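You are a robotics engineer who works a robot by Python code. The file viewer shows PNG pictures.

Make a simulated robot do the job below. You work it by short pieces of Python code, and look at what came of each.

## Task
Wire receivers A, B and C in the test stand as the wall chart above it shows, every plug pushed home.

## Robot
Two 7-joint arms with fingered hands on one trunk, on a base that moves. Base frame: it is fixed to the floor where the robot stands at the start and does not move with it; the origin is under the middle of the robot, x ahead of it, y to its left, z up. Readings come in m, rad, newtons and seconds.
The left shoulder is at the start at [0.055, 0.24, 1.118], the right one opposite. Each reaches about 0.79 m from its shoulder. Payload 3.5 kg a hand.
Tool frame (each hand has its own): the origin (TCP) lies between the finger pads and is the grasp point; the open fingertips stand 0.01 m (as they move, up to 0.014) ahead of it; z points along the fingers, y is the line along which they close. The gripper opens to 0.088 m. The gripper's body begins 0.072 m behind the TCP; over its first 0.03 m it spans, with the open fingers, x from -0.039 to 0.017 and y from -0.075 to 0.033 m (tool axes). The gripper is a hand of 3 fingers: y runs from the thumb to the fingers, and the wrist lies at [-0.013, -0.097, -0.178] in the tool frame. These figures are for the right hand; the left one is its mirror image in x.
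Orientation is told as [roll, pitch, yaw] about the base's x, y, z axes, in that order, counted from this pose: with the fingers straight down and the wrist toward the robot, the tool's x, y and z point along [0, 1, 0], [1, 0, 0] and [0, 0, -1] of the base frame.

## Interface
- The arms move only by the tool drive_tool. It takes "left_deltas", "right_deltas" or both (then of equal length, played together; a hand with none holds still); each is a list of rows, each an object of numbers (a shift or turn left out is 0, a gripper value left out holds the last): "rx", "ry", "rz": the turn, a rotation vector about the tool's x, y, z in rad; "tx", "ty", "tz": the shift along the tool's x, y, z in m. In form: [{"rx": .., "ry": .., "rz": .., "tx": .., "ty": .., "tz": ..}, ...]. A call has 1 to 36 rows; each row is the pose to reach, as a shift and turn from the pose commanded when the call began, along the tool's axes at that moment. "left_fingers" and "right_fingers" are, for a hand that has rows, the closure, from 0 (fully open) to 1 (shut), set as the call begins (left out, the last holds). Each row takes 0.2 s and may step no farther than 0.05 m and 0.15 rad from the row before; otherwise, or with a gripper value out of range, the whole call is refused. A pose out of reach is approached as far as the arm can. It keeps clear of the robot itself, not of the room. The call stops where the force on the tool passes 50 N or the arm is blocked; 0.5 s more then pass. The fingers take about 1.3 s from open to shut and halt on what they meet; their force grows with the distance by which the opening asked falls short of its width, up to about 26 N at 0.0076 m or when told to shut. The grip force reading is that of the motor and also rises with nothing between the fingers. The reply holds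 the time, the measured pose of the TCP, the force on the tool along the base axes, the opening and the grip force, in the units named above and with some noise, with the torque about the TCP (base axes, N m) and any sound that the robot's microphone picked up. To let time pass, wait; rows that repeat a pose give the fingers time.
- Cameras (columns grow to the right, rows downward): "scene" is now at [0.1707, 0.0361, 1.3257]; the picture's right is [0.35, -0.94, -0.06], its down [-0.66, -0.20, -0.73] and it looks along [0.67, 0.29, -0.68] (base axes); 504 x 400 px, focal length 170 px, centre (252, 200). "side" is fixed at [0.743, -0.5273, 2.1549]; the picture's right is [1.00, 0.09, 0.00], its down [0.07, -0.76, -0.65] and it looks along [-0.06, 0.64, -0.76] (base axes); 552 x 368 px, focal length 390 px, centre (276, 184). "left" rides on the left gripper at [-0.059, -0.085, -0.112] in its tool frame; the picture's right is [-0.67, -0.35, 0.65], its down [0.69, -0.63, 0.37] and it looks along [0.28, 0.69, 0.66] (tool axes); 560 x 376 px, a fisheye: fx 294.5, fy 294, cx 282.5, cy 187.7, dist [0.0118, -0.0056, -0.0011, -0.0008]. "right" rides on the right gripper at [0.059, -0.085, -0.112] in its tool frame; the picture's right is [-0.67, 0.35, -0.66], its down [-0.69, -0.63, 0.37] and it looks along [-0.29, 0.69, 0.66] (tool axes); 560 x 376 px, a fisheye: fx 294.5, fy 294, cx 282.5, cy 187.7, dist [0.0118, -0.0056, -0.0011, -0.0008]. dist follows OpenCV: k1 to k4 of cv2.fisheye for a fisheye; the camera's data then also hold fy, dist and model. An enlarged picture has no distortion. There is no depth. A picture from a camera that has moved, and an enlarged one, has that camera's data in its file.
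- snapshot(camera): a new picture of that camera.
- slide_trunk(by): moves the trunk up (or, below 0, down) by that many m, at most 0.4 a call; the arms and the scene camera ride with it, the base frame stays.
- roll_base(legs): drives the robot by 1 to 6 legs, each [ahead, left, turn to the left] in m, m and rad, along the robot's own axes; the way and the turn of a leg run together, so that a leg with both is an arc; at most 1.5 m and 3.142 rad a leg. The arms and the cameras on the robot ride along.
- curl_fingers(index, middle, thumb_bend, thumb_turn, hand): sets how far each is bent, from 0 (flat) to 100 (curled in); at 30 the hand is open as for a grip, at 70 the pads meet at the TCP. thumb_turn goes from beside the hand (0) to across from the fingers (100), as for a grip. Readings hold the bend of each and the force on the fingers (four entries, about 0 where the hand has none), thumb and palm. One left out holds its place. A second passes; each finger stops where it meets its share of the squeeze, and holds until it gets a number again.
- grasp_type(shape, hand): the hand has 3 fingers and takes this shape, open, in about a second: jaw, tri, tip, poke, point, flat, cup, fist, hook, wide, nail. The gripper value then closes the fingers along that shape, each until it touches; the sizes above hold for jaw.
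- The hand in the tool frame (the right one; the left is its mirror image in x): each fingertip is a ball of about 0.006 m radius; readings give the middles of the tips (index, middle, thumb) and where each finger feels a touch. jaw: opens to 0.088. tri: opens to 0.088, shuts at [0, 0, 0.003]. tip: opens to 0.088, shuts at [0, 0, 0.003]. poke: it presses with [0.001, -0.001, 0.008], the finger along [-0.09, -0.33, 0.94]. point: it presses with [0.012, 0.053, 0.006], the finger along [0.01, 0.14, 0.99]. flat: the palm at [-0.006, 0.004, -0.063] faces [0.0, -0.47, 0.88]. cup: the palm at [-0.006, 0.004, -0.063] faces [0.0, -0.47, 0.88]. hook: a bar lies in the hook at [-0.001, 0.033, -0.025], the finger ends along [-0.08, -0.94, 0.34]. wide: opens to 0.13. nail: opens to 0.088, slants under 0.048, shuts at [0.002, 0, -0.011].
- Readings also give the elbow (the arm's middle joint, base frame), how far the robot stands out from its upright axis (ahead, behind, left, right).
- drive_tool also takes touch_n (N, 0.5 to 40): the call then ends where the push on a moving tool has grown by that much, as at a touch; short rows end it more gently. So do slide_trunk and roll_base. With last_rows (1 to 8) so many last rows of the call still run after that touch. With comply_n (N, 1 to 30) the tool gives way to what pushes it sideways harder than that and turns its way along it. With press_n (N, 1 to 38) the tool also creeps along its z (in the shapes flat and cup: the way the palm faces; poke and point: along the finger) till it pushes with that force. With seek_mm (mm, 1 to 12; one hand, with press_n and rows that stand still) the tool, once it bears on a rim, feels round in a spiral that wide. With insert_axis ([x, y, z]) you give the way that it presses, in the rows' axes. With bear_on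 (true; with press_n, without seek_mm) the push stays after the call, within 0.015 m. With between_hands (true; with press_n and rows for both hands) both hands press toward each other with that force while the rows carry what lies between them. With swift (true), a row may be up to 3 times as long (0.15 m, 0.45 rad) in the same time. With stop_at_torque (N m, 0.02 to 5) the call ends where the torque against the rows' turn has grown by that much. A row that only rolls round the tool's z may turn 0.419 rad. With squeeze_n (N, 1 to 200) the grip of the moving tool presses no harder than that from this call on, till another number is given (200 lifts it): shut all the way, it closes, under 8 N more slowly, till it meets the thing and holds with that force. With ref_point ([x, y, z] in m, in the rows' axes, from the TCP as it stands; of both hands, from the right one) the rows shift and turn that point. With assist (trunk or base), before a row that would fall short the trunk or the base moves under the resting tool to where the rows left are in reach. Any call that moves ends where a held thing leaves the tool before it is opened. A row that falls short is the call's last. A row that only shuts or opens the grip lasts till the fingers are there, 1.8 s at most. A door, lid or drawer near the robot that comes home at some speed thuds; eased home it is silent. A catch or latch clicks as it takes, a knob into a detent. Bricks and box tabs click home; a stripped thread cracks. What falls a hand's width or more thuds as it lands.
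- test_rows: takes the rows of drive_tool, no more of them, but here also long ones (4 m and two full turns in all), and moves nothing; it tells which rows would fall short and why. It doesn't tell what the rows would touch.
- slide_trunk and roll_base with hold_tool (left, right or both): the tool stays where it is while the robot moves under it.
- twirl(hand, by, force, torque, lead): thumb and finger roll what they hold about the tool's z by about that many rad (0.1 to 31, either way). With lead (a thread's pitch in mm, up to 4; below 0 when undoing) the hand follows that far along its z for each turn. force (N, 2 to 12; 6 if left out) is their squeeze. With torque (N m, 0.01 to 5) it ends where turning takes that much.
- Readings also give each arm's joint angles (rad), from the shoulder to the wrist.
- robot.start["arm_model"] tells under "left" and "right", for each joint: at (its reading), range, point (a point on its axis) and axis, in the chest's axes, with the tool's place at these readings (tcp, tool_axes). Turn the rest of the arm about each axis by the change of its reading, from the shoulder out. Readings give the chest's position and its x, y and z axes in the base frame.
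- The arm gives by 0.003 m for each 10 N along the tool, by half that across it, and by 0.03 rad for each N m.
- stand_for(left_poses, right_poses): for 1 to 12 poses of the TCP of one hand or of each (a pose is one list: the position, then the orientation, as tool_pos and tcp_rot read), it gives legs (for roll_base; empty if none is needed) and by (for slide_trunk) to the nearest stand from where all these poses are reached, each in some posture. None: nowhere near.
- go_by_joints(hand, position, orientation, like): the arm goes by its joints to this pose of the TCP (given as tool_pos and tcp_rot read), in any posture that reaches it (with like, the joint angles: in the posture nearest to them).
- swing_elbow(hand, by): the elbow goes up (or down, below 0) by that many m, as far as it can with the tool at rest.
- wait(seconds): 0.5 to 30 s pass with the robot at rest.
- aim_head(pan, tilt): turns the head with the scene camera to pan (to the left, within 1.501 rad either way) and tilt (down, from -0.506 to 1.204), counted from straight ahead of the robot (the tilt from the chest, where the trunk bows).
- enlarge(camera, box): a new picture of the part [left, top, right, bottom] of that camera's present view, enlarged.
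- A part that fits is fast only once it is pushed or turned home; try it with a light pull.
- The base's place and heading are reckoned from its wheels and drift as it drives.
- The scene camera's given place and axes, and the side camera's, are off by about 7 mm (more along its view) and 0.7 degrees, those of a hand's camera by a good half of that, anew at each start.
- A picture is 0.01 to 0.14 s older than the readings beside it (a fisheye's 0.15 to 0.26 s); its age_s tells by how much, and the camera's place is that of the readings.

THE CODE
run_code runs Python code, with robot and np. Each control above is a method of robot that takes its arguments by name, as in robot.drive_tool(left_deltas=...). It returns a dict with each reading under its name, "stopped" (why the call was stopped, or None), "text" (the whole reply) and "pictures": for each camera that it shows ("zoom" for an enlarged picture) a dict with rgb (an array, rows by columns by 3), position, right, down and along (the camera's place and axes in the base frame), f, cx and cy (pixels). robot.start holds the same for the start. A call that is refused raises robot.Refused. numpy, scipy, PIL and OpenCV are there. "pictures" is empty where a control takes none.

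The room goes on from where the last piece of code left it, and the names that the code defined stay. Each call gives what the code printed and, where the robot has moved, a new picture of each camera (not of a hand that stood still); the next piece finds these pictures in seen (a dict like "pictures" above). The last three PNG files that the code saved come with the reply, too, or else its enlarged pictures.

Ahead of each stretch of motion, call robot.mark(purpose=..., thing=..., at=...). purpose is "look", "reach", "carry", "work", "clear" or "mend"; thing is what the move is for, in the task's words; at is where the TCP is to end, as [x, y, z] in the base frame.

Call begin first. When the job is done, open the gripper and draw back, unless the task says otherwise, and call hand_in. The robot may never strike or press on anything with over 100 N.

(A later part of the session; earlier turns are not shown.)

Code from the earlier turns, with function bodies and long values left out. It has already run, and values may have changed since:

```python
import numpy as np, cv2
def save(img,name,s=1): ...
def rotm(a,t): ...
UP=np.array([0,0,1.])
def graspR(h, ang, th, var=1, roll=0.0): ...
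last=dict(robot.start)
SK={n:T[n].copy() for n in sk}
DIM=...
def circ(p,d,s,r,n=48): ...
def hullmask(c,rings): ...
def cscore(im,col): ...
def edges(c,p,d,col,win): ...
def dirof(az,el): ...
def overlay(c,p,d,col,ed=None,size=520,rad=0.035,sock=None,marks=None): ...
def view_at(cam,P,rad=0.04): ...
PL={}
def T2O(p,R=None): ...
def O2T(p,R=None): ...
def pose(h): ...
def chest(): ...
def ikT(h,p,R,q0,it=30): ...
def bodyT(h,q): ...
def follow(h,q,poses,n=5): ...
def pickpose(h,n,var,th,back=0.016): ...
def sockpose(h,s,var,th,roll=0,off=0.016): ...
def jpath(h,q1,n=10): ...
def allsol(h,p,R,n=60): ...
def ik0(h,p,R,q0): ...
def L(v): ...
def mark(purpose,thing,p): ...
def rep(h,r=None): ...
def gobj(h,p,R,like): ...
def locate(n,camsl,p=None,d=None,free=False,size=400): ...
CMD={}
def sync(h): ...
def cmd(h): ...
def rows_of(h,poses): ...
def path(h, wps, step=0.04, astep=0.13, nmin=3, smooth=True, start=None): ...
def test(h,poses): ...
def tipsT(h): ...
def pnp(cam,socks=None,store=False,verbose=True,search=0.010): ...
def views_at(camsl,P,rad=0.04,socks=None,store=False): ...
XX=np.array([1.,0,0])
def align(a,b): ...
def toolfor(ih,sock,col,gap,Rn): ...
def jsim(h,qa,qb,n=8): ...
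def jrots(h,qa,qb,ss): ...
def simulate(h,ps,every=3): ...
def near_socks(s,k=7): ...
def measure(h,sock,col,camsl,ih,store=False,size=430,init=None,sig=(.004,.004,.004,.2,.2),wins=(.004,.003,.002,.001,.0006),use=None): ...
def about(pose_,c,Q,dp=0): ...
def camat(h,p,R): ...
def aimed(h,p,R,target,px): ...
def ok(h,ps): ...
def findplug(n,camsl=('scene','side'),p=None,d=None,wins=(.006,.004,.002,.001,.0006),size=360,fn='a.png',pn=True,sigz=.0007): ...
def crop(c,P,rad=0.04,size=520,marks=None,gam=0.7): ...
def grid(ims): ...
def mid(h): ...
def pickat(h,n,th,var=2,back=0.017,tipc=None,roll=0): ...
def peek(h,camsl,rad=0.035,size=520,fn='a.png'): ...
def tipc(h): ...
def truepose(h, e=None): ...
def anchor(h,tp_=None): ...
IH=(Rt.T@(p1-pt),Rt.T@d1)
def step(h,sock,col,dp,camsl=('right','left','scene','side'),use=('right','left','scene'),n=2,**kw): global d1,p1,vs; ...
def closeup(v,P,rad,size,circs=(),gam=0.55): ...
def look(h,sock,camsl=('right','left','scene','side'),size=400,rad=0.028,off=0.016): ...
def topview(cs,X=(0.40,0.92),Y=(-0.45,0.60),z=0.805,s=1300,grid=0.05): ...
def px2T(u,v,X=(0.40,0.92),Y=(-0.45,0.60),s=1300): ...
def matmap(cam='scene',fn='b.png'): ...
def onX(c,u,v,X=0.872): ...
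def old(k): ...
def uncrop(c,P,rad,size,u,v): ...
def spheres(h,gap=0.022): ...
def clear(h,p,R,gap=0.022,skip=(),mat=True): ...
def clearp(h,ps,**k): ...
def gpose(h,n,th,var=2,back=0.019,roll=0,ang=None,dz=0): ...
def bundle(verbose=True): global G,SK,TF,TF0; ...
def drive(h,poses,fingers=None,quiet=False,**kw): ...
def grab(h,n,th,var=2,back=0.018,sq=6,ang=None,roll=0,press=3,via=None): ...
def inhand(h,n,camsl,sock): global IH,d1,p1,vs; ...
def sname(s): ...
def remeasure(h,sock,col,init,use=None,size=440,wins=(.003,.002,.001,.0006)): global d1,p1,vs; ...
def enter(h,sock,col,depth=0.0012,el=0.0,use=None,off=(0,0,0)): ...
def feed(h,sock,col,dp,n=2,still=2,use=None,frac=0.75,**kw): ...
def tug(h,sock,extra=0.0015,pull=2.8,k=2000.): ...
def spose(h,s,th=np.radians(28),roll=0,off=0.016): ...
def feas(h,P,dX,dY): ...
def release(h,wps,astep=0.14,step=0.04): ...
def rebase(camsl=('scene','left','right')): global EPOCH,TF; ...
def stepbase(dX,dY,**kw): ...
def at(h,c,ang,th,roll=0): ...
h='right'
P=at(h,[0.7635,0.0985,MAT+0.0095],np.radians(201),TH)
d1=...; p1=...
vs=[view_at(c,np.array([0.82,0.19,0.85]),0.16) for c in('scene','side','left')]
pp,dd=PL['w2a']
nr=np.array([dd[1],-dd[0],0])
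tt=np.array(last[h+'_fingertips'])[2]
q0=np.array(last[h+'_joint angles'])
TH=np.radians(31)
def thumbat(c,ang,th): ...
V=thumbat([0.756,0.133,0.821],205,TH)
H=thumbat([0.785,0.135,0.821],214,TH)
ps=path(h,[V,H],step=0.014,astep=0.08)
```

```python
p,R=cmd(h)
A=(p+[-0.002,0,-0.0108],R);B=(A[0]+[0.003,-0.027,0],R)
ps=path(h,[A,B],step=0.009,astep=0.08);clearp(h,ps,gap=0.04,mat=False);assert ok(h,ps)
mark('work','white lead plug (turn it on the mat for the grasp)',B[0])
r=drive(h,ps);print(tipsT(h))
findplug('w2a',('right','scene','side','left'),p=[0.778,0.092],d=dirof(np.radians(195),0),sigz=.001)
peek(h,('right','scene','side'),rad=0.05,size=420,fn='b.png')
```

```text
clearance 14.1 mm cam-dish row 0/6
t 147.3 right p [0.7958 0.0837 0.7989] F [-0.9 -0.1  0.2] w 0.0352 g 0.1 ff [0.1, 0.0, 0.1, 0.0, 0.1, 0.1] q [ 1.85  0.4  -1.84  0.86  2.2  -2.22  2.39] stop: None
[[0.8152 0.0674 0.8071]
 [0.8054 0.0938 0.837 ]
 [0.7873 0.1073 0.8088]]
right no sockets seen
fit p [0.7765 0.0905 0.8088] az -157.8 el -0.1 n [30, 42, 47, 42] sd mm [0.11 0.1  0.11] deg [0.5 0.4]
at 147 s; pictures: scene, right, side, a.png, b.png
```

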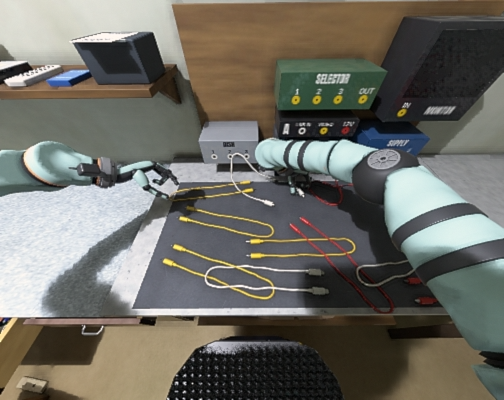

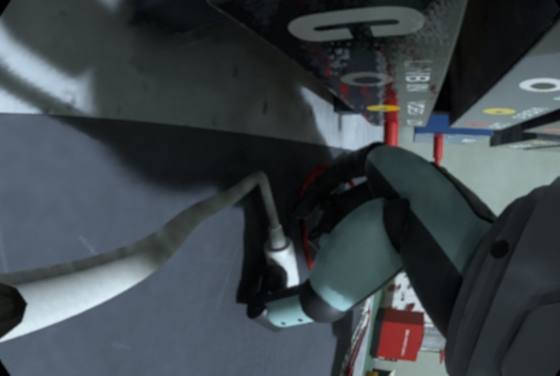

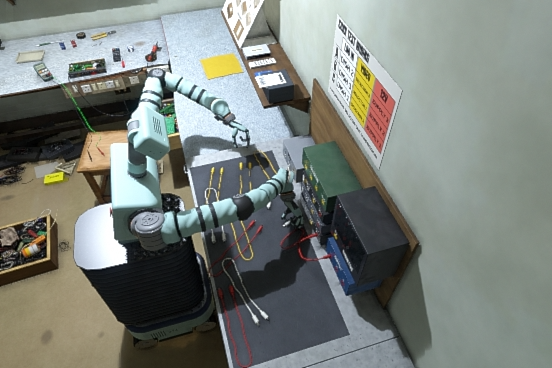

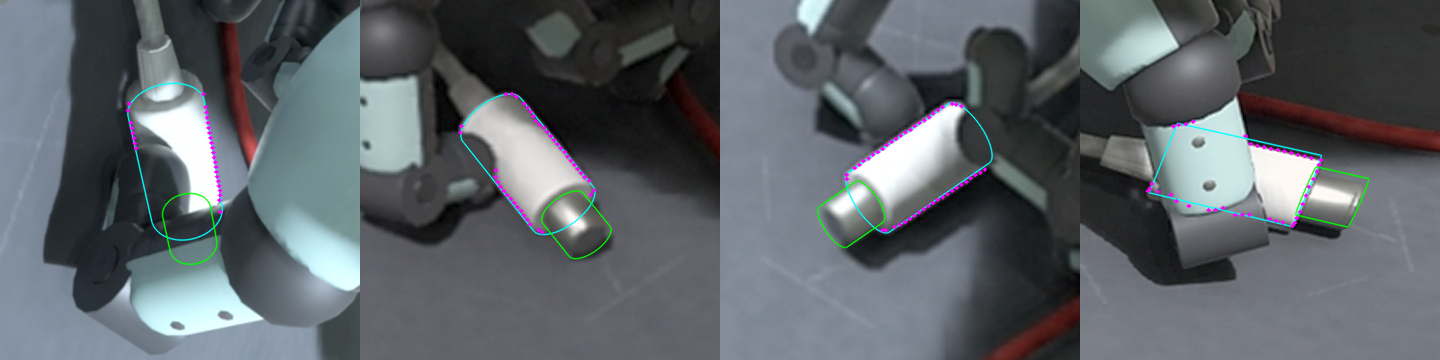

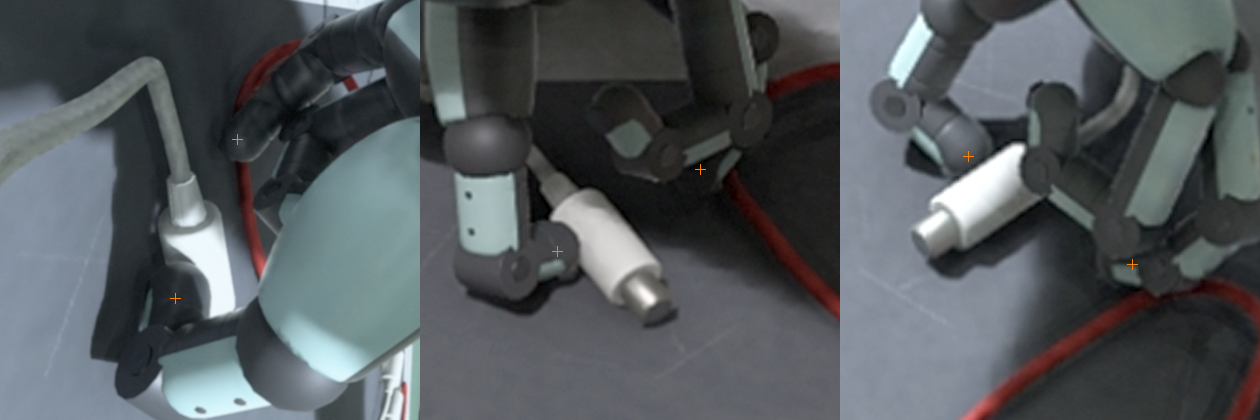

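```python
p,R=cmd(h);dn=L(R.T@-UP)
mark('reach','white lead plug',p+[0,0,-0.001])
r=drive(h,[(p,R)]*3,press_n=2.5,insert_axis=dn);p,R=cmd(h)
r=drive(h,[(p,R)]*7,fingers=1.0,squeeze_n=6,press_n=2.5,insert_axis=dn);t=np.array(last[h+'_fingertips']);print(t[[0,2]],last.get(h+'_touch'),np.linalg.norm(t[0]-t[2]))
PL['w2a']=(np.array([0.785,0.077,0.809]),dirof(np.radians(213),0))
inhand(h,'w2a',('right','scene','side','left'),'CL')
```

```text
t 148.2 right p [0.7962 0.0839 0.7988] F [ 0.7 -0.5  1. ] w 0.0353 g 0.2 ff [1.4, 0.0, 0.0, 0.0, 0.1, 0.0] q [ 1.84  0.39 -1.84  0.86  2.19 -2.22  2.39] stop: None
t 151.2 right p [0.7952 0.0843 0.7988] F [ 0.7 -0.5  2.8] w 0.0086 g 6.0 ff [7.8, 0.0, 0.0, 0.0, 5.1, 0.1] q [ 1.84  0.4  -1.84  0.86  2.19 -2.22  2.39] stop: None
[[ 0.0022  0.0082 -0.0102]
 [ 0.0015 -0.0135 -0.0115]] [[0.004, 0.0046, -0.0096], None, [0.0017, -0.0095, -0.0108]] 0.021750172413109743
right no sockets seen
scene pnp ['AP', 'AV', 'AL', 'D1', 'S1', 'S2', 'S3', 'SO', 'MI'] [ 0.3  0.   0.1 -0.1  0.   0.1] res mm 0.03
side pnp ['S2', 'S3', 'SO'] [-0.   0.2 -0.6  0.4 -0.1  0.3] res mm 0.06
left pnp ['D1'] [-0.5 -0.6 -0.2  0.3 -0.3 -0. ] res mm 0.00
fit p [0.7845 0.0812 0.8097] az -148.7 el 1.5 n [29, 40, 50, 34] sd mm [0.12 0.11 0.14] deg [0.5 0.5] 
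tip-socket mm [-95.2 -37.1 -41.4] shoulder [-87.5 -32.4 -41.7] in hand [-0.0148 -0.0035 -0.0038] [-0.8675 -0.047   0.4952]
right no sockets seen
IH (array([-0.0148, -0.0041, -0.0024]), array([-0.8682, -0.0482,  0.494 ]))
at 151 s; pictures: scene, right, side, a.png
```

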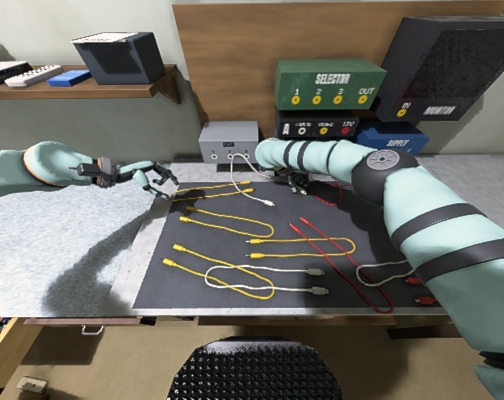

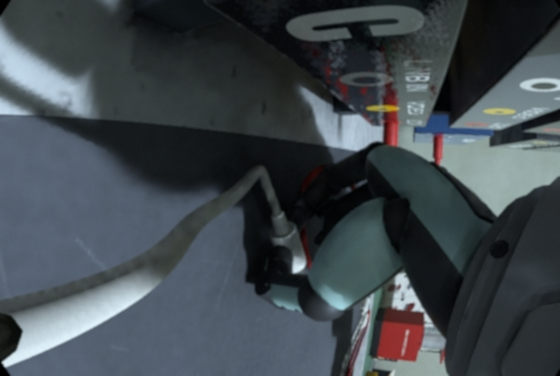

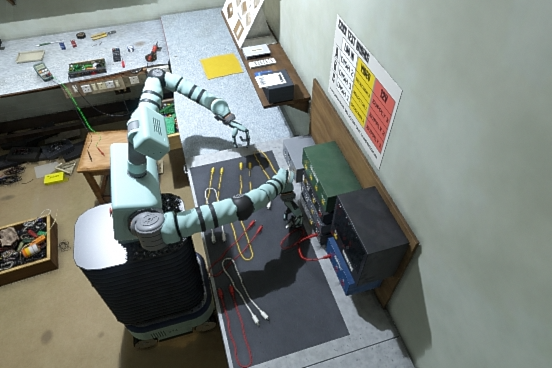

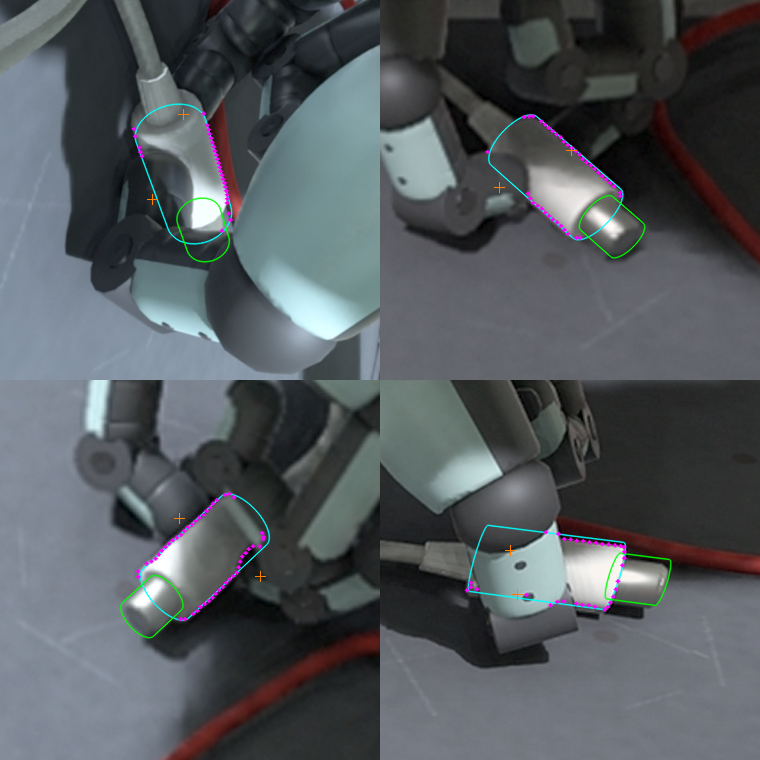

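```python
sock='CL';col='w'
p,R=cmd(h)
pre=toolfor(IH,sock,col,0.006,graspR(h,0,TH,2))
wps=[(p+[-0.002,0,0.016],R),at(h,[0.778,0.092,0.855],np.radians(245),TH),at(h,[0.775,0.105,0.862],np.radians(305),TH),(pre[0]+[-0.025,0,0.003],rotm(UP,np.radians(-6))@pre[1]),pre]
ps=[(p+[0,0,0.004],R)]+path(h,wps,start=(p+[0,0,0.004],R),step=0.025,astep=0.13)
clearp(h,ps,gap=0.01,mat=False);print(len(ps));assert ok(h,ps)
mark('carry','white lead plug to '+sname(sock),pre[0])
r=drive(h,ps);t=np.array(last[h+'_fingertips']);print(np.linalg.norm(t[0]-t[2]))
anchor(h)
p1,d1,vs=measure(h,sock,col,[h,'left','scene','side'],IH,use=[h,'left','scene'])
```

```text
clearance 16.2 mm cam-dish row 0/24
24
t 156.5 right p [0.8457 0.1159 0.8433] F [ 0.1 -0.7  0. ] w 0.0086 g 3.0 ff [5.0, 0.0, 0.0, 0.0, 4.9, 0.0] q [ 1.6   1.04 -1.4   1.41  2.22 -0.73 -1.14] stop: None
0.022045861289593564
right pnp ['D1', 'D2'] [ 0.6  1.1  0.1 -0.8  0.1  0.3] res mm 0.02
right pnp ['D1', 'D2'] [ 0.6  1.1  0.1 -0.8  0.1  0.3] res mm 0.02
left pnp ['BV', 'BL', 'AP', 'AV', 'AL', 'D1', 'D2', 'D3'] [-0.2 -0.5  0.1 -1.  -1.2  1.7] res mm 0.05
scene pnp ['BL', 'AV', 'AL', 'D1', 'S1', 'D2', 'S2', 'D3', 'S3', 'SO', 'MI'] [ 0.3 -0.1  0.1 -0.3  0.1  0.2] res mm 0.03
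side pnp ['S1', 'S3', 'SO'] [ 0.   0.4 -0.9  0.5 -0.1  0.2] res mm 0.04
fit p [0.8562 0.1138 0.856 ] az -0.7 el 12.3 n [41, 17, 20] sd mm [0.11 0.16 0.13] deg [0.6 0.6] 
tip-socket mm [-7.   0.   6.5] shoulder [-15.8   0.1   4.6] in hand [-0.0153 -0.0027 -0.0059] [-0.9516 -0.064   0.3006]
at 157 s; pictures: scene, right, side, a.png
```

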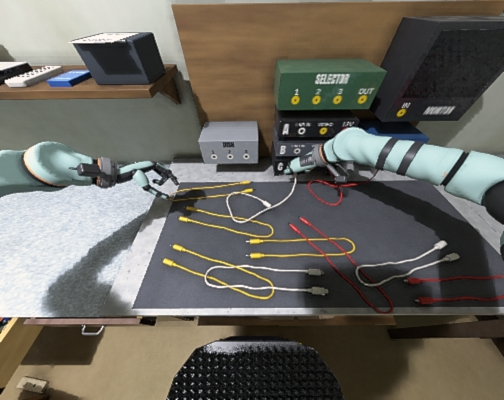

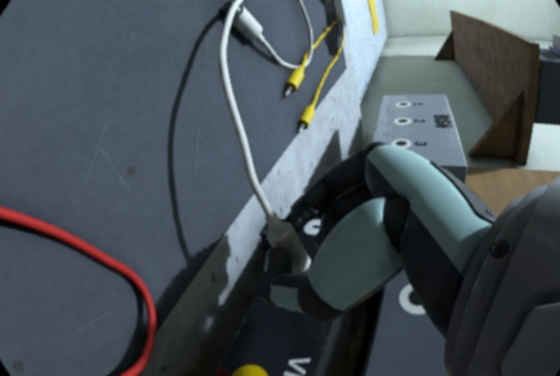

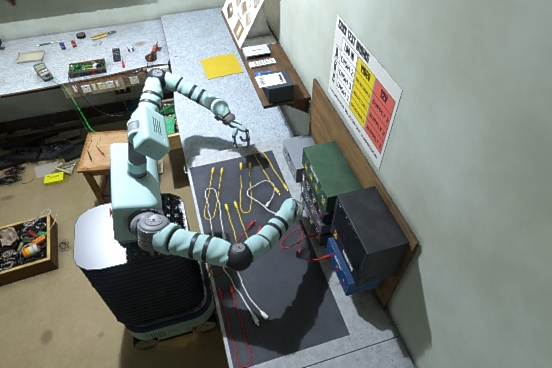

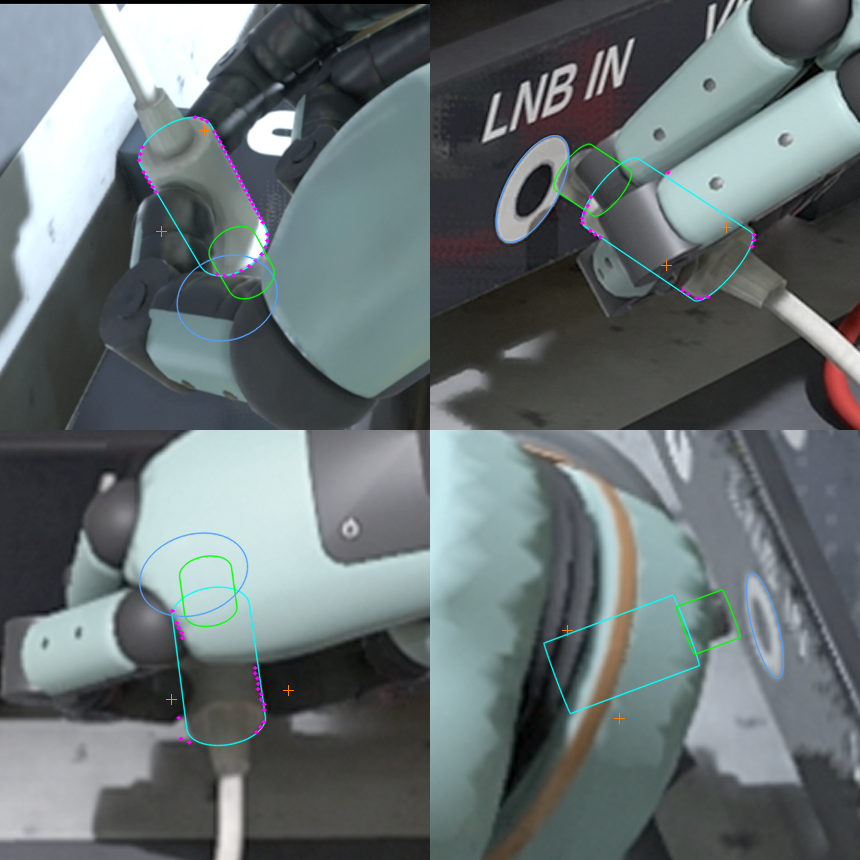

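```python
remeasure(h,sock,col,(p1-[0,0,0.001],dirof(0,np.radians(8))),size=560)
print(np.degrees(np.arcsin(d1[2])))
P=cmd(h);Lp=DIM[col]['Lp'];tip=p1+d1*Lp
for el in (0,4,8):
  Q=align(d1,dirof(0,np.radians(el)))
  for dep in (0,0.0045,0.009,0.0115):
    a=about(P,tip,Q,SK[sock]+XX*dep-tip);print(el,dep,clear(h,*a,gap=0.01))
```

```text
right pnp ['D1', 'D2'] [ 0.6  1.1  0.1 -0.8  0.1  0.3] res mm 0.02
left pnp ['BV', 'BL', 'AP', 'AV', 'AL', 'D1', 'D2', 'D3'] [-0.2 -0.5  0.1 -1.  -1.2  1.7] res mm 0.04
scene pnp ['BL', 'AV', 'AL', 'D1', 'S1', 'D2', 'S2', 'D3', 'S3', 'SO', 'MI'] [ 0.3 -0.1  0.1 -0.4  0.1  0.2] res mm 0.03
side pnp ['S1', 'P2', 'S2', 'S3', 'SO'] [-0.7 -0.1 -3.6  0.1  0.2 -0.4] res mm 0.05
fit p [0.8562 0.1137 0.856 ] az -1.0 el 12.4 n [41, 17, 20] sd mm [0.11 0.15 0.12] deg [0.6 0.6] 
tip-socket mm [-7.  -0.1  6.5] shoulder [-15.8   0.1   4.6] in hand [-0.0153 -0.0028 -0.0058] [-0.9519 -0.0689  0.2986]
12.41684170255551
0 0 (np.float64(0.003927623109601645), 'wrist', 'rec')
0 0.0045 (np.float64(-0.0005723768903983031), 'wrist', 'rec')
0 0.009 (np.float64(-0.005072376890398363), 'wrist', 'rec')
0 0.0115 (np.float64(-0.007572376890398309), 'wrist', 'rec')
4 0 (np.float64(0.01470993013561906), 'midPIP', 'rec')
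4 0.0045 (np.float64(0.010209930135619112), 'midPIP', 'rec')
4 0.009 (np.float64(0.005709930135619053), 'midPIP', 'rec')
4 0.0115 (np.float64(0.003209930135619106), 'midPIP', 'rec')
8 0 (np.float64(0.015551640700932685), 'thDIP', 'rec')
8 0.0045 (np.float64(0.011051640700932737), 'thDIP', 'rec')
8 0.009 (np.float64(0.006551640700932677), 'thDIP', 'rec')
8 0.0115 (np.float64(0.004051640700932731), 'thDIP', 'rec')
at 157 s; pictures: a.png
```

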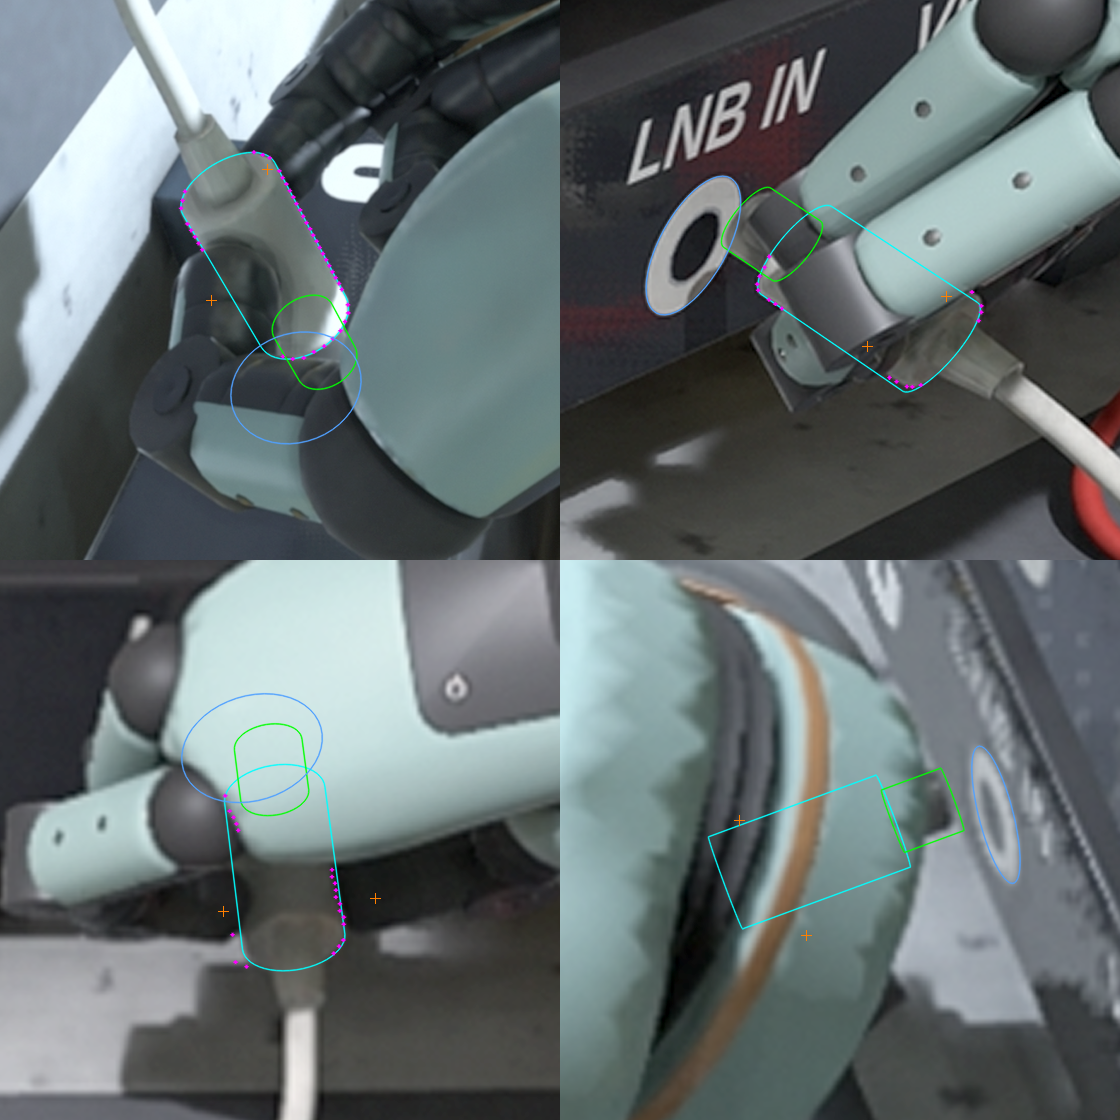

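```python
enter(h,sock,col,el=5.0)
```

```text
clearance 7.0 mm midPIP-rec row 0/1
t 158.6 right p [0.8517 0.1167 0.8402] F [-0.4  0.3 -0.1] w 0.0089 g 3.3 ff [2.7, 0.1, 0.0, 0.0, 3.1, 0.0] q [ 1.61  0.95 -1.37  1.24  2.38 -0.94 -1.14] stop: None
[[0.0029, 0.0089, -0.0105], [-0.0066, -0.002, -0.0453], [0.0024, -0.0142, -0.0106]] [[0.003, 0.0049, -0.0107], None, [0.0005, -0.0089, -0.0106]]
right pnp ['D1', 'D2', 'D3'] [ 0.8  0.1  0.1 -0.5  0.3  0.3] res mm 0.02
left pnp ['BL', 'AP', 'AV', 'AL', 'D1', 'D2', 'D3'] [-0.  -0.5 -0.2 -0.7 -0.8  1.6] res mm 0.05
scene pnp ['BL', 'AV', 'AL', 'D1', 'S1', 'D2', 'S2', 'D3', 'S3', 'SO', 'MI'] [ 0.4 -0.1  0.  -0.4  0.1  0.2] res mm 0.03
side pnp ['S1', 'S2', 'S3', 'SO'] [ 0.   0.3 -0.9  0.5 -0.1  0.3] res mm 0.05
fit p [0.8633 0.114  0.8504] az -1.0 el 3.6 n [33, 25, 41] sd mm [0.12 0.13 0.16] deg [0.5 0.5] 
tip-socket mm [ 0.3  0.2 -0.4] shoulder [-8.7  0.4 -1. ] in hand [-0.0145 -0.0033 -0.005 ] [-0.9424 -0.0802  0.3246]
at 159 s; pictures: scene, right, side, a.png
```

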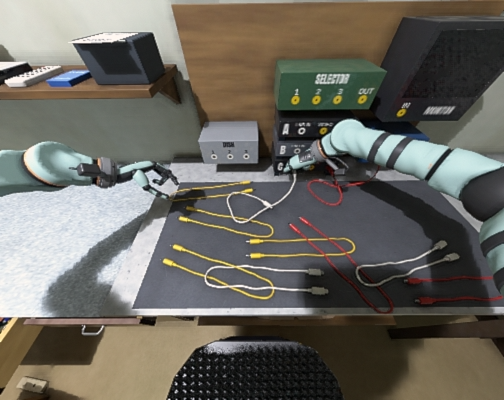

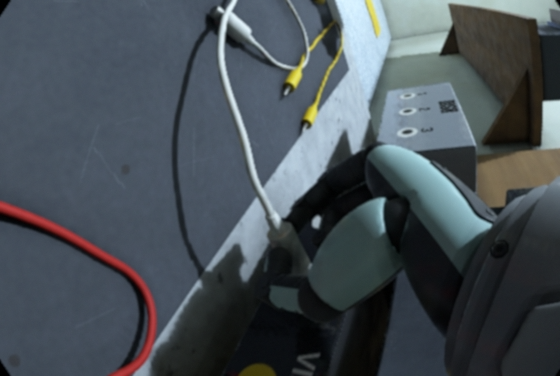

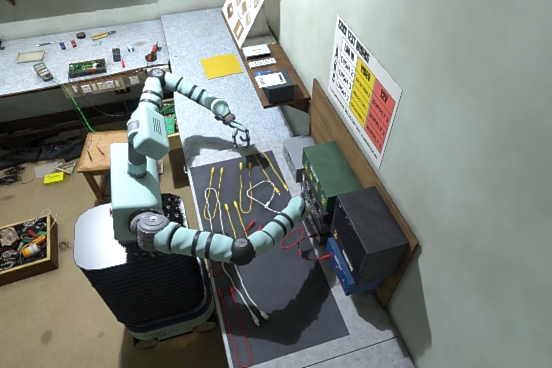

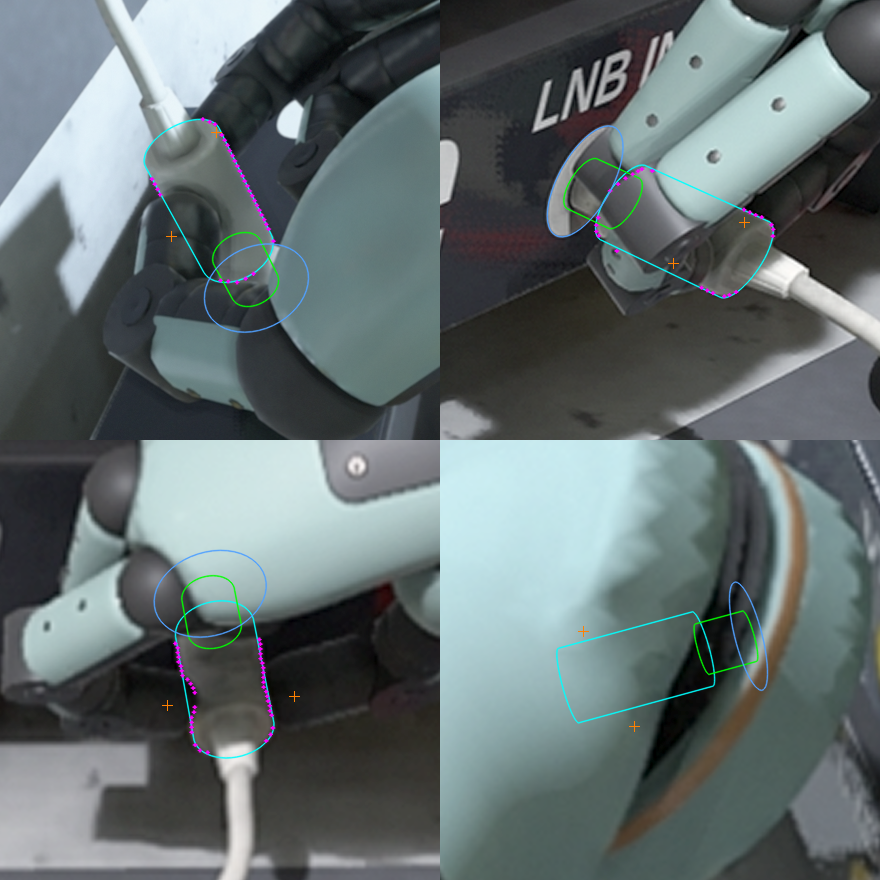

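```python
feed(h,sock,col,[0.004,-0.0002,0.0008],n=3,fingers=1.0,squeeze_n=9)
```

```text
t 160.1 right p [0.8537 0.1154 0.8412] F [-3.2  1.4 -0.6] w 0.0086 g 8.9 ff [8.5, 0.1, 0.1, 0.0, 7.8, 0.0] q [ 1.61  0.94 -1.36  1.21  2.39 -0.95 -1.15] stop: None
[[0.0029, 0.008, -0.0112], [-0.0069, -0.002, -0.0487], [0.0026, -0.0133, -0.0116]] [[0.0023, 0.0043, -0.0102], None, [0.003, -0.0084, -0.0129]]
right pnp ['D1', 'D2', 'D3'] [ 0.2  1.1  0.6 -1.5 -0.7  0. ] res mm 0.03
left pnp ['BL', 'AV', 'AL', 'D1', 'D2', 'D3'] [-0.  -0.5 -0.  -0.7 -0.7  1.7] res mm 0.05
scene pnp ['BL', 'AV', 'AL', 'D1', 'S1', 'D2', 'S2', 'D3', 'S3', 'SO', 'MI'] [ 0.3 -0.1  0.  -0.4  0.1  0.2] res mm 0.03
side pnp ['S2', 'SO', 'MI'] [-0.1  0.3 -2.8  0.5 -0.2  0.2] res mm 0.04
fit p [0.8651 0.1137 0.8508] az -0.9 el 1.3 n [33, 26, 44] sd mm [0.13 0.11 0.15] deg [0.4 0.5] 
tip-socket mm [ 2.1 -0.  -0.4] shoulder [-6.9  0.1 -0.6] in hand [-0.0141 -0.0023 -0.0045] [-0.9286 -0.0787  0.3626]
at 160 s; pictures: scene, side, a.png
```

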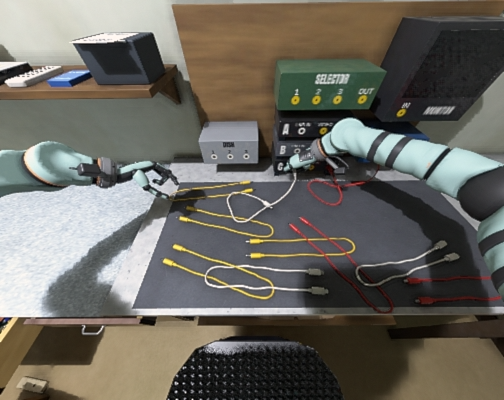

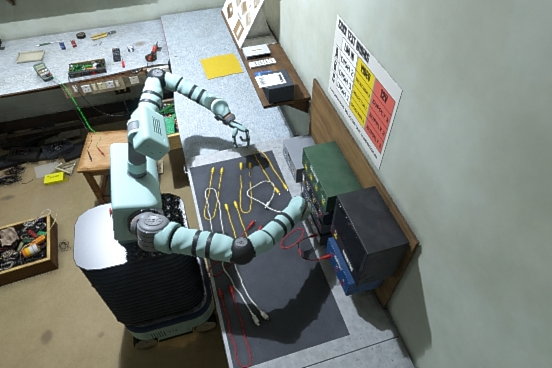

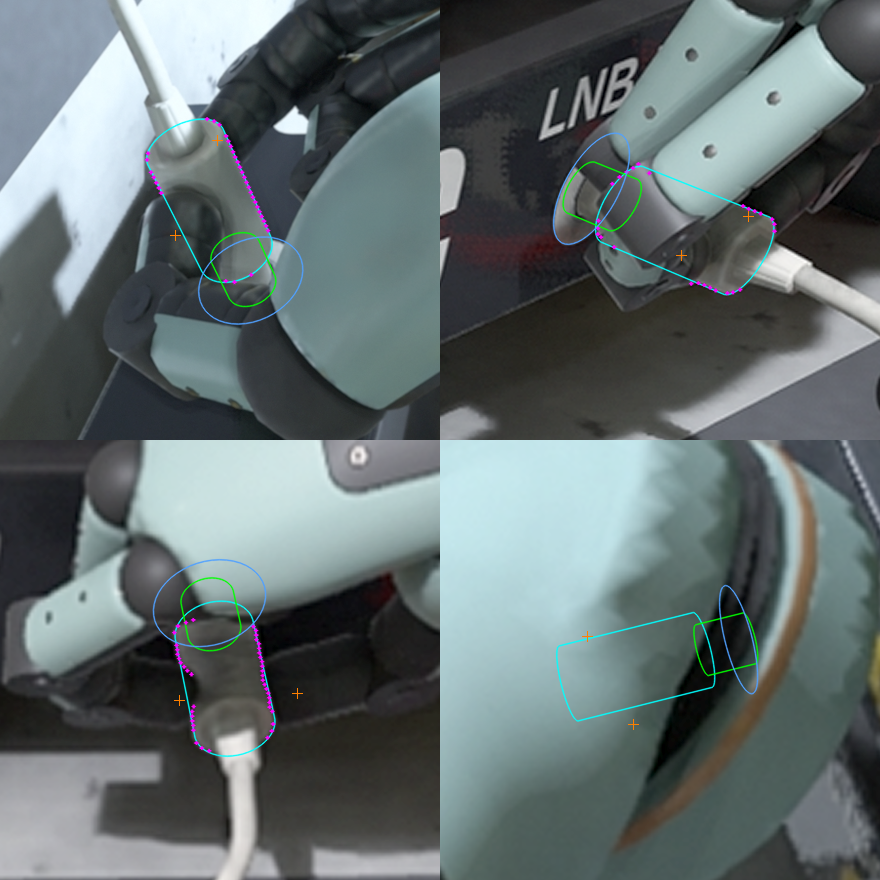

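```python
def feed(h,sock,col,dp,n=2,still=2,use=None,frac=0.55,tilt=0,meas=True,**kw):
    p,R=cmd(h);dp=np.array(dp,float);c=p+R@np.array(last[h+'_fingertips'])[[0,2]].mean(0)
    f=lambda s: about((p,R),c,rotm(np.array([0,1.,0]),-np.radians(tilt)*s),dp*s)
    ps=[f((i+1)/n) for i in range(n)]+[f(1)]*still
    print('clear',clear(h,*ps[-1],gap=0.01,skip=(sock,)))
    r=drive(h,ps,**kw);print(last[h+'_fingertips'],last.get(h+'_touch'))
    if meas: remeasure(h,sock,col,(p1+XX*dp[0]*frac,d1),use)
    return r
p,R=cmd(h);print(R[:,2],rotm(np.array([0,1.,0]),-np.radians(3))@R[:,2])
r=feed(h,sock,col,[0.005,-0.0003,0.0003],n=3,tilt=3,fingers=1.0,squeeze_n=13)
```

```text
[ 0.3822  0.0323 -0.9235] [ 0.43    0.0323 -0.9023]
clear (np.float64(0.005479970427366095), 'thDIP', 'rec')
t 161.2 right p [0.8581 0.1161 0.8415] F [-8.7  0.2 -0.5] w 0.0073 g 13.3 ff [12.1, 0.0, 0.0, 0.0, 12.5, 0.1] q [ 1.6   0.95 -1.35  1.23  2.35 -0.9  -1.18] stop: None
[[0.0036, 0.0084, -0.0121], [-0.0069, -0.002, -0.0487], [0.0038, -0.0127, -0.0116]] [[0.0039, 0.0048, -0.0104], None, [0.003, -0.0089, -0.011]]
right pnp ['D1', 'D2', 'D3'] [ 1.5  0.7  0.4 -1.5  0.4  0.7] res mm 0.03
left pnp ['BL', 'AP', 'AV', 'AL', 'D1', 'D2', 'D3'] [ 0.  -0.5 -0.2 -0.7 -1.   1.5] res mm 0.05
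scene pnp ['BL', 'AV', 'AL', 'D1', 'S1', 'D2', 'S2', 'D3', 'S3', 'SO', 'MI'] [ 0.4 -0.1  0.1 -0.4  0.1  0.2] res mm 0.03
side pnp ['S1', 'S2', 'S3', 'SO', 'MI'] [-0.1  0.5 -2.8  0.6 -0.2  0.4] res mm 0.04
fit p [0.8672 0.1137 0.8509] az 0.2 el 3.2 n [34, 21, 43] sd mm [0.12 0.12 0.15] deg [0.4 0.5] 
tip-socket mm [ 4.2  0.1 -0. ] shoulder [-4.8  0.  -0.5] in hand [-0.0121 -0.003  -0.0046] [-0.9231 -0.0629  0.3795]
at 161 s; pictures: scene, right, side, a.png
```

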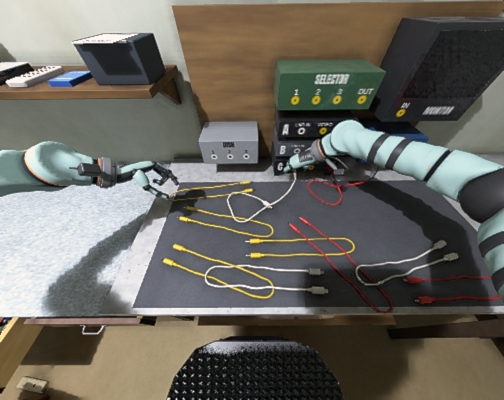

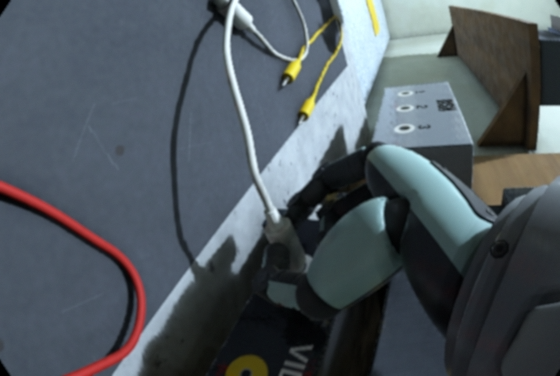

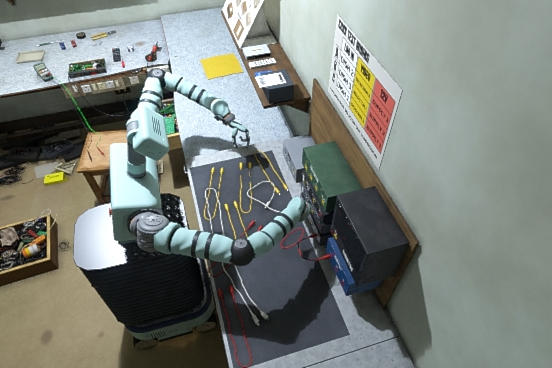

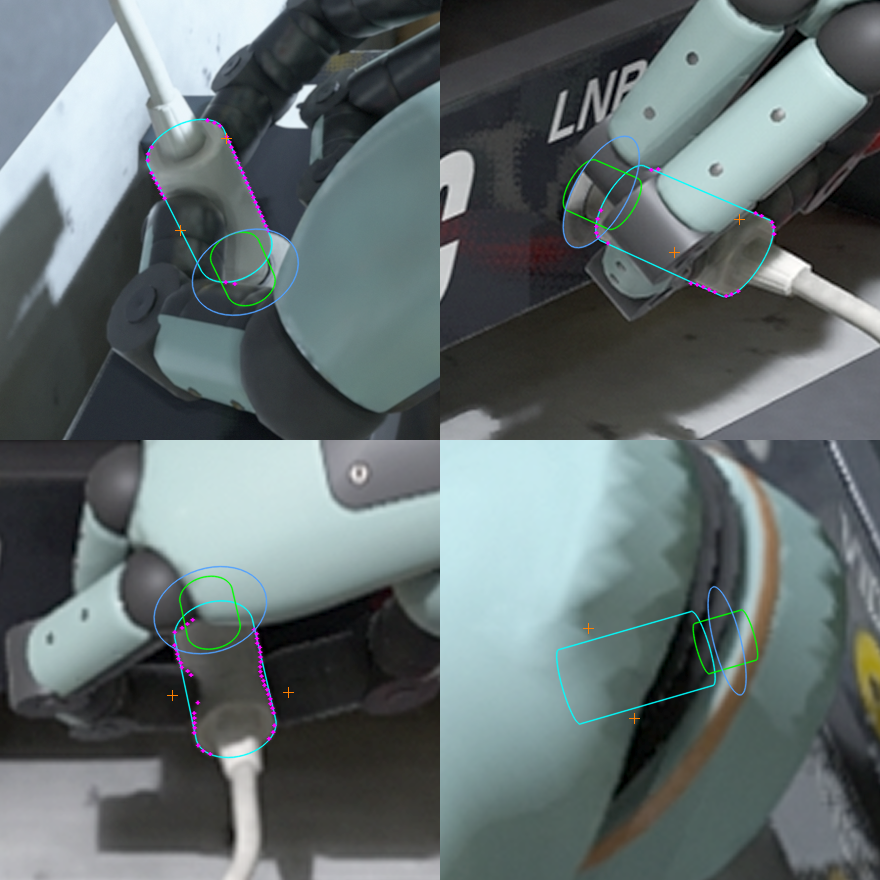

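```python
r=feed(h,sock,col,[0.0075,0,0.0005],n=4,tilt=1,fingers=1.0,squeeze_n=22)
```

```text
clear (np.float64(-0.0019973649311854566), 'thDIP', 'rec')
t 162.5 right p [0.8656 0.1166 0.8417] F [-14.2  -1.1  -1.7] w 0.0071 g 22.1 ff [20.9, 0.0, 0.0, 0.1, 21.6, 0.0] q [ 1.59  0.93 -1.34  1.2   2.35 -0.91 -1.21] stop: None
  >> heard: snap
[[0.0036, 0.0078, -0.0101], [-0.0069, -0.002, -0.0487], [0.0047, -0.0122, -0.0119]] [[0.0036, 0.0049, -0.0089], None, [0.004, -0.0078, -0.0091]]
right pnp ['CV', 'D1', 'D2', 'D3'] [ 0.4 -0.1 -0.  -0.5  1.6  1.8] res mm 0.03
left pnp ['BL', 'AV', 'AL', 'D1', 'D2', 'D3'] [ 0.2 -0.6 -0.4 -0.3 -0.5  1.2] res mm 0.03
scene pnp ['CV', 'AV', 'AL', 'D1', 'S1', 'D2', 'S2', 'D3', 'S3', 'SO', 'MI'] [ 0.4  0.1  0.2  0.1 -0.   0.1] res mm 0.03
side pnp ['S2', 'S3', 'SO'] [ 0.   0.3 -0.8  0.5 -0.1  0.2] res mm 0.06
fit p [0.8718 0.1139 0.8514] az -2.6 el 2.3 n [39, 20, 42] sd mm [0.12 0.12 0.14] deg [0.4 0.4] 
tip-socket mm [ 8.7 -0.1  0.3] shoulder [-0.2  0.3 -0. ] in hand [-0.0096 -0.0031 -0.006 ] [-0.9075 -0.1183  0.403 ]
at 163 s; pictures: scene, right, side, a.png
```

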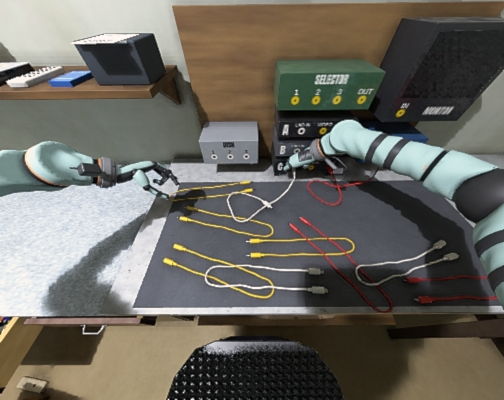

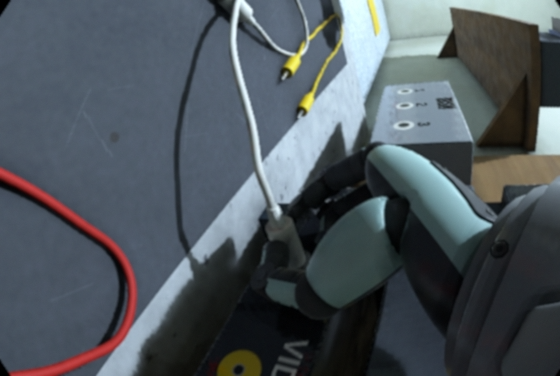

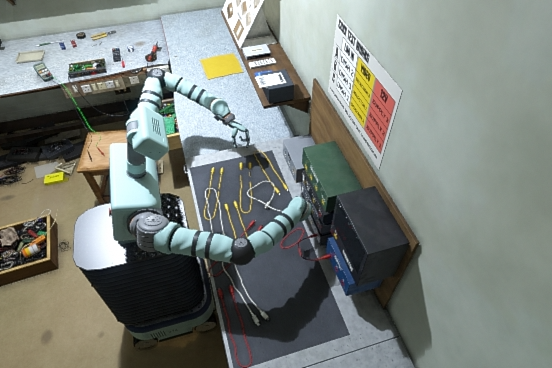

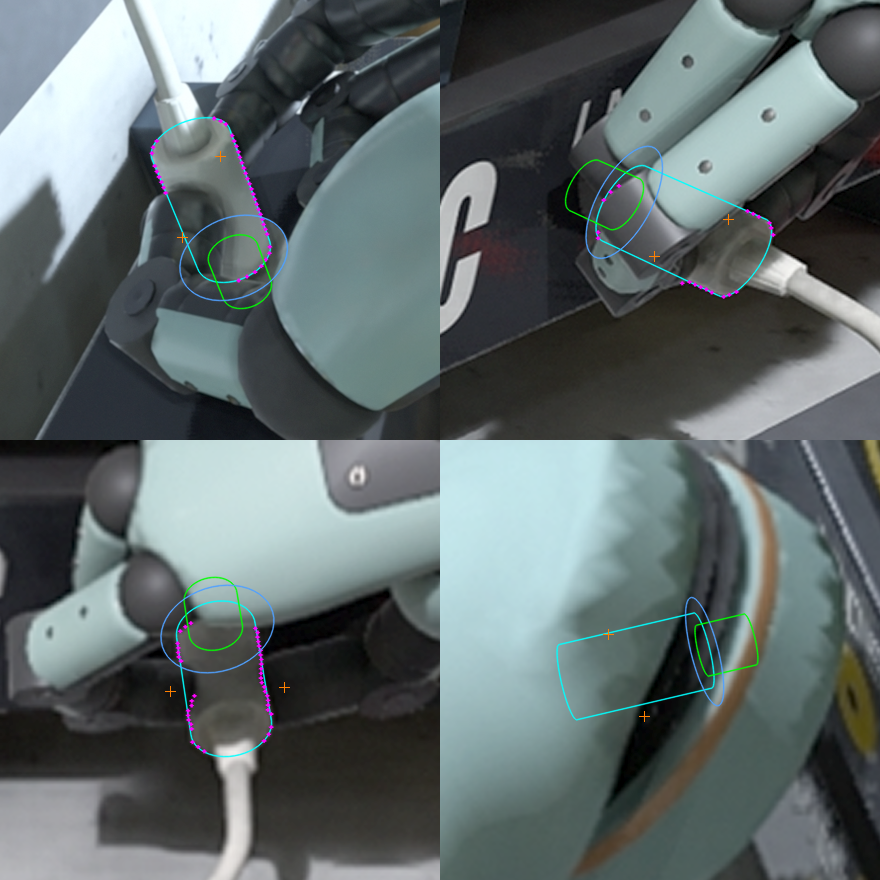

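```python
F=tug(h,sock,extra=0,k=2100.);print(F)
remeasure(h,sock,col,(SK[sock],XX))
im=matmap('scene')
```

```text
t 163.8 right p [0.8619 0.1167 0.8403] F [ 1.3 -0.6 -0.6] w 0.0056 g 21.7 ff [18.6, 0.0, 0.0, 0.0, 19.2, 0.0] q [ 1.59  0.95 -1.35  1.24  2.33 -0.89 -1.19] stop: None
1.2842574008446035
right pnp ['D1', 'D2', 'D3'] [ 0.6  1.4  0.7 -2.4 -0.7  0.2] res mm 0.03
left pnp ['BL', 'AP', 'AV', 'AL', 'D1', 'D2', 'D3'] [ 0.6 -0.2 -0.4 -0.8 -0.5 -0.2] res mm 0.04
scene pnp ['BL', 'AV', 'AL', 'D1', 'S1', 'D2', 'S2', 'D3', 'S3', 'SO', 'MI'] [ 0.3 -0.2  0.1 -0.4  0.1  0.2] res mm 0.03
side pnp ['S2', 'S3', 'SO'] [ 0.   0.3 -0.8  0.5 -0.1  0.2] res mm 0.07
fit p [0.8719 0.1136 0.8507] az -0.7 el 2.0 n [35, 18, 37] sd mm [0.14 0.15 0.15] deg [0.5 0.5] 
tip-socket mm [ 8.9 -0.1 -0.4] shoulder [-0.1  0.  -0.7] in hand [-0.0134 -0.0037 -0.005 ] [-0.908  -0.0834  0.4107]
at 164 s; pictures: scene, side, a.png, b.png
```

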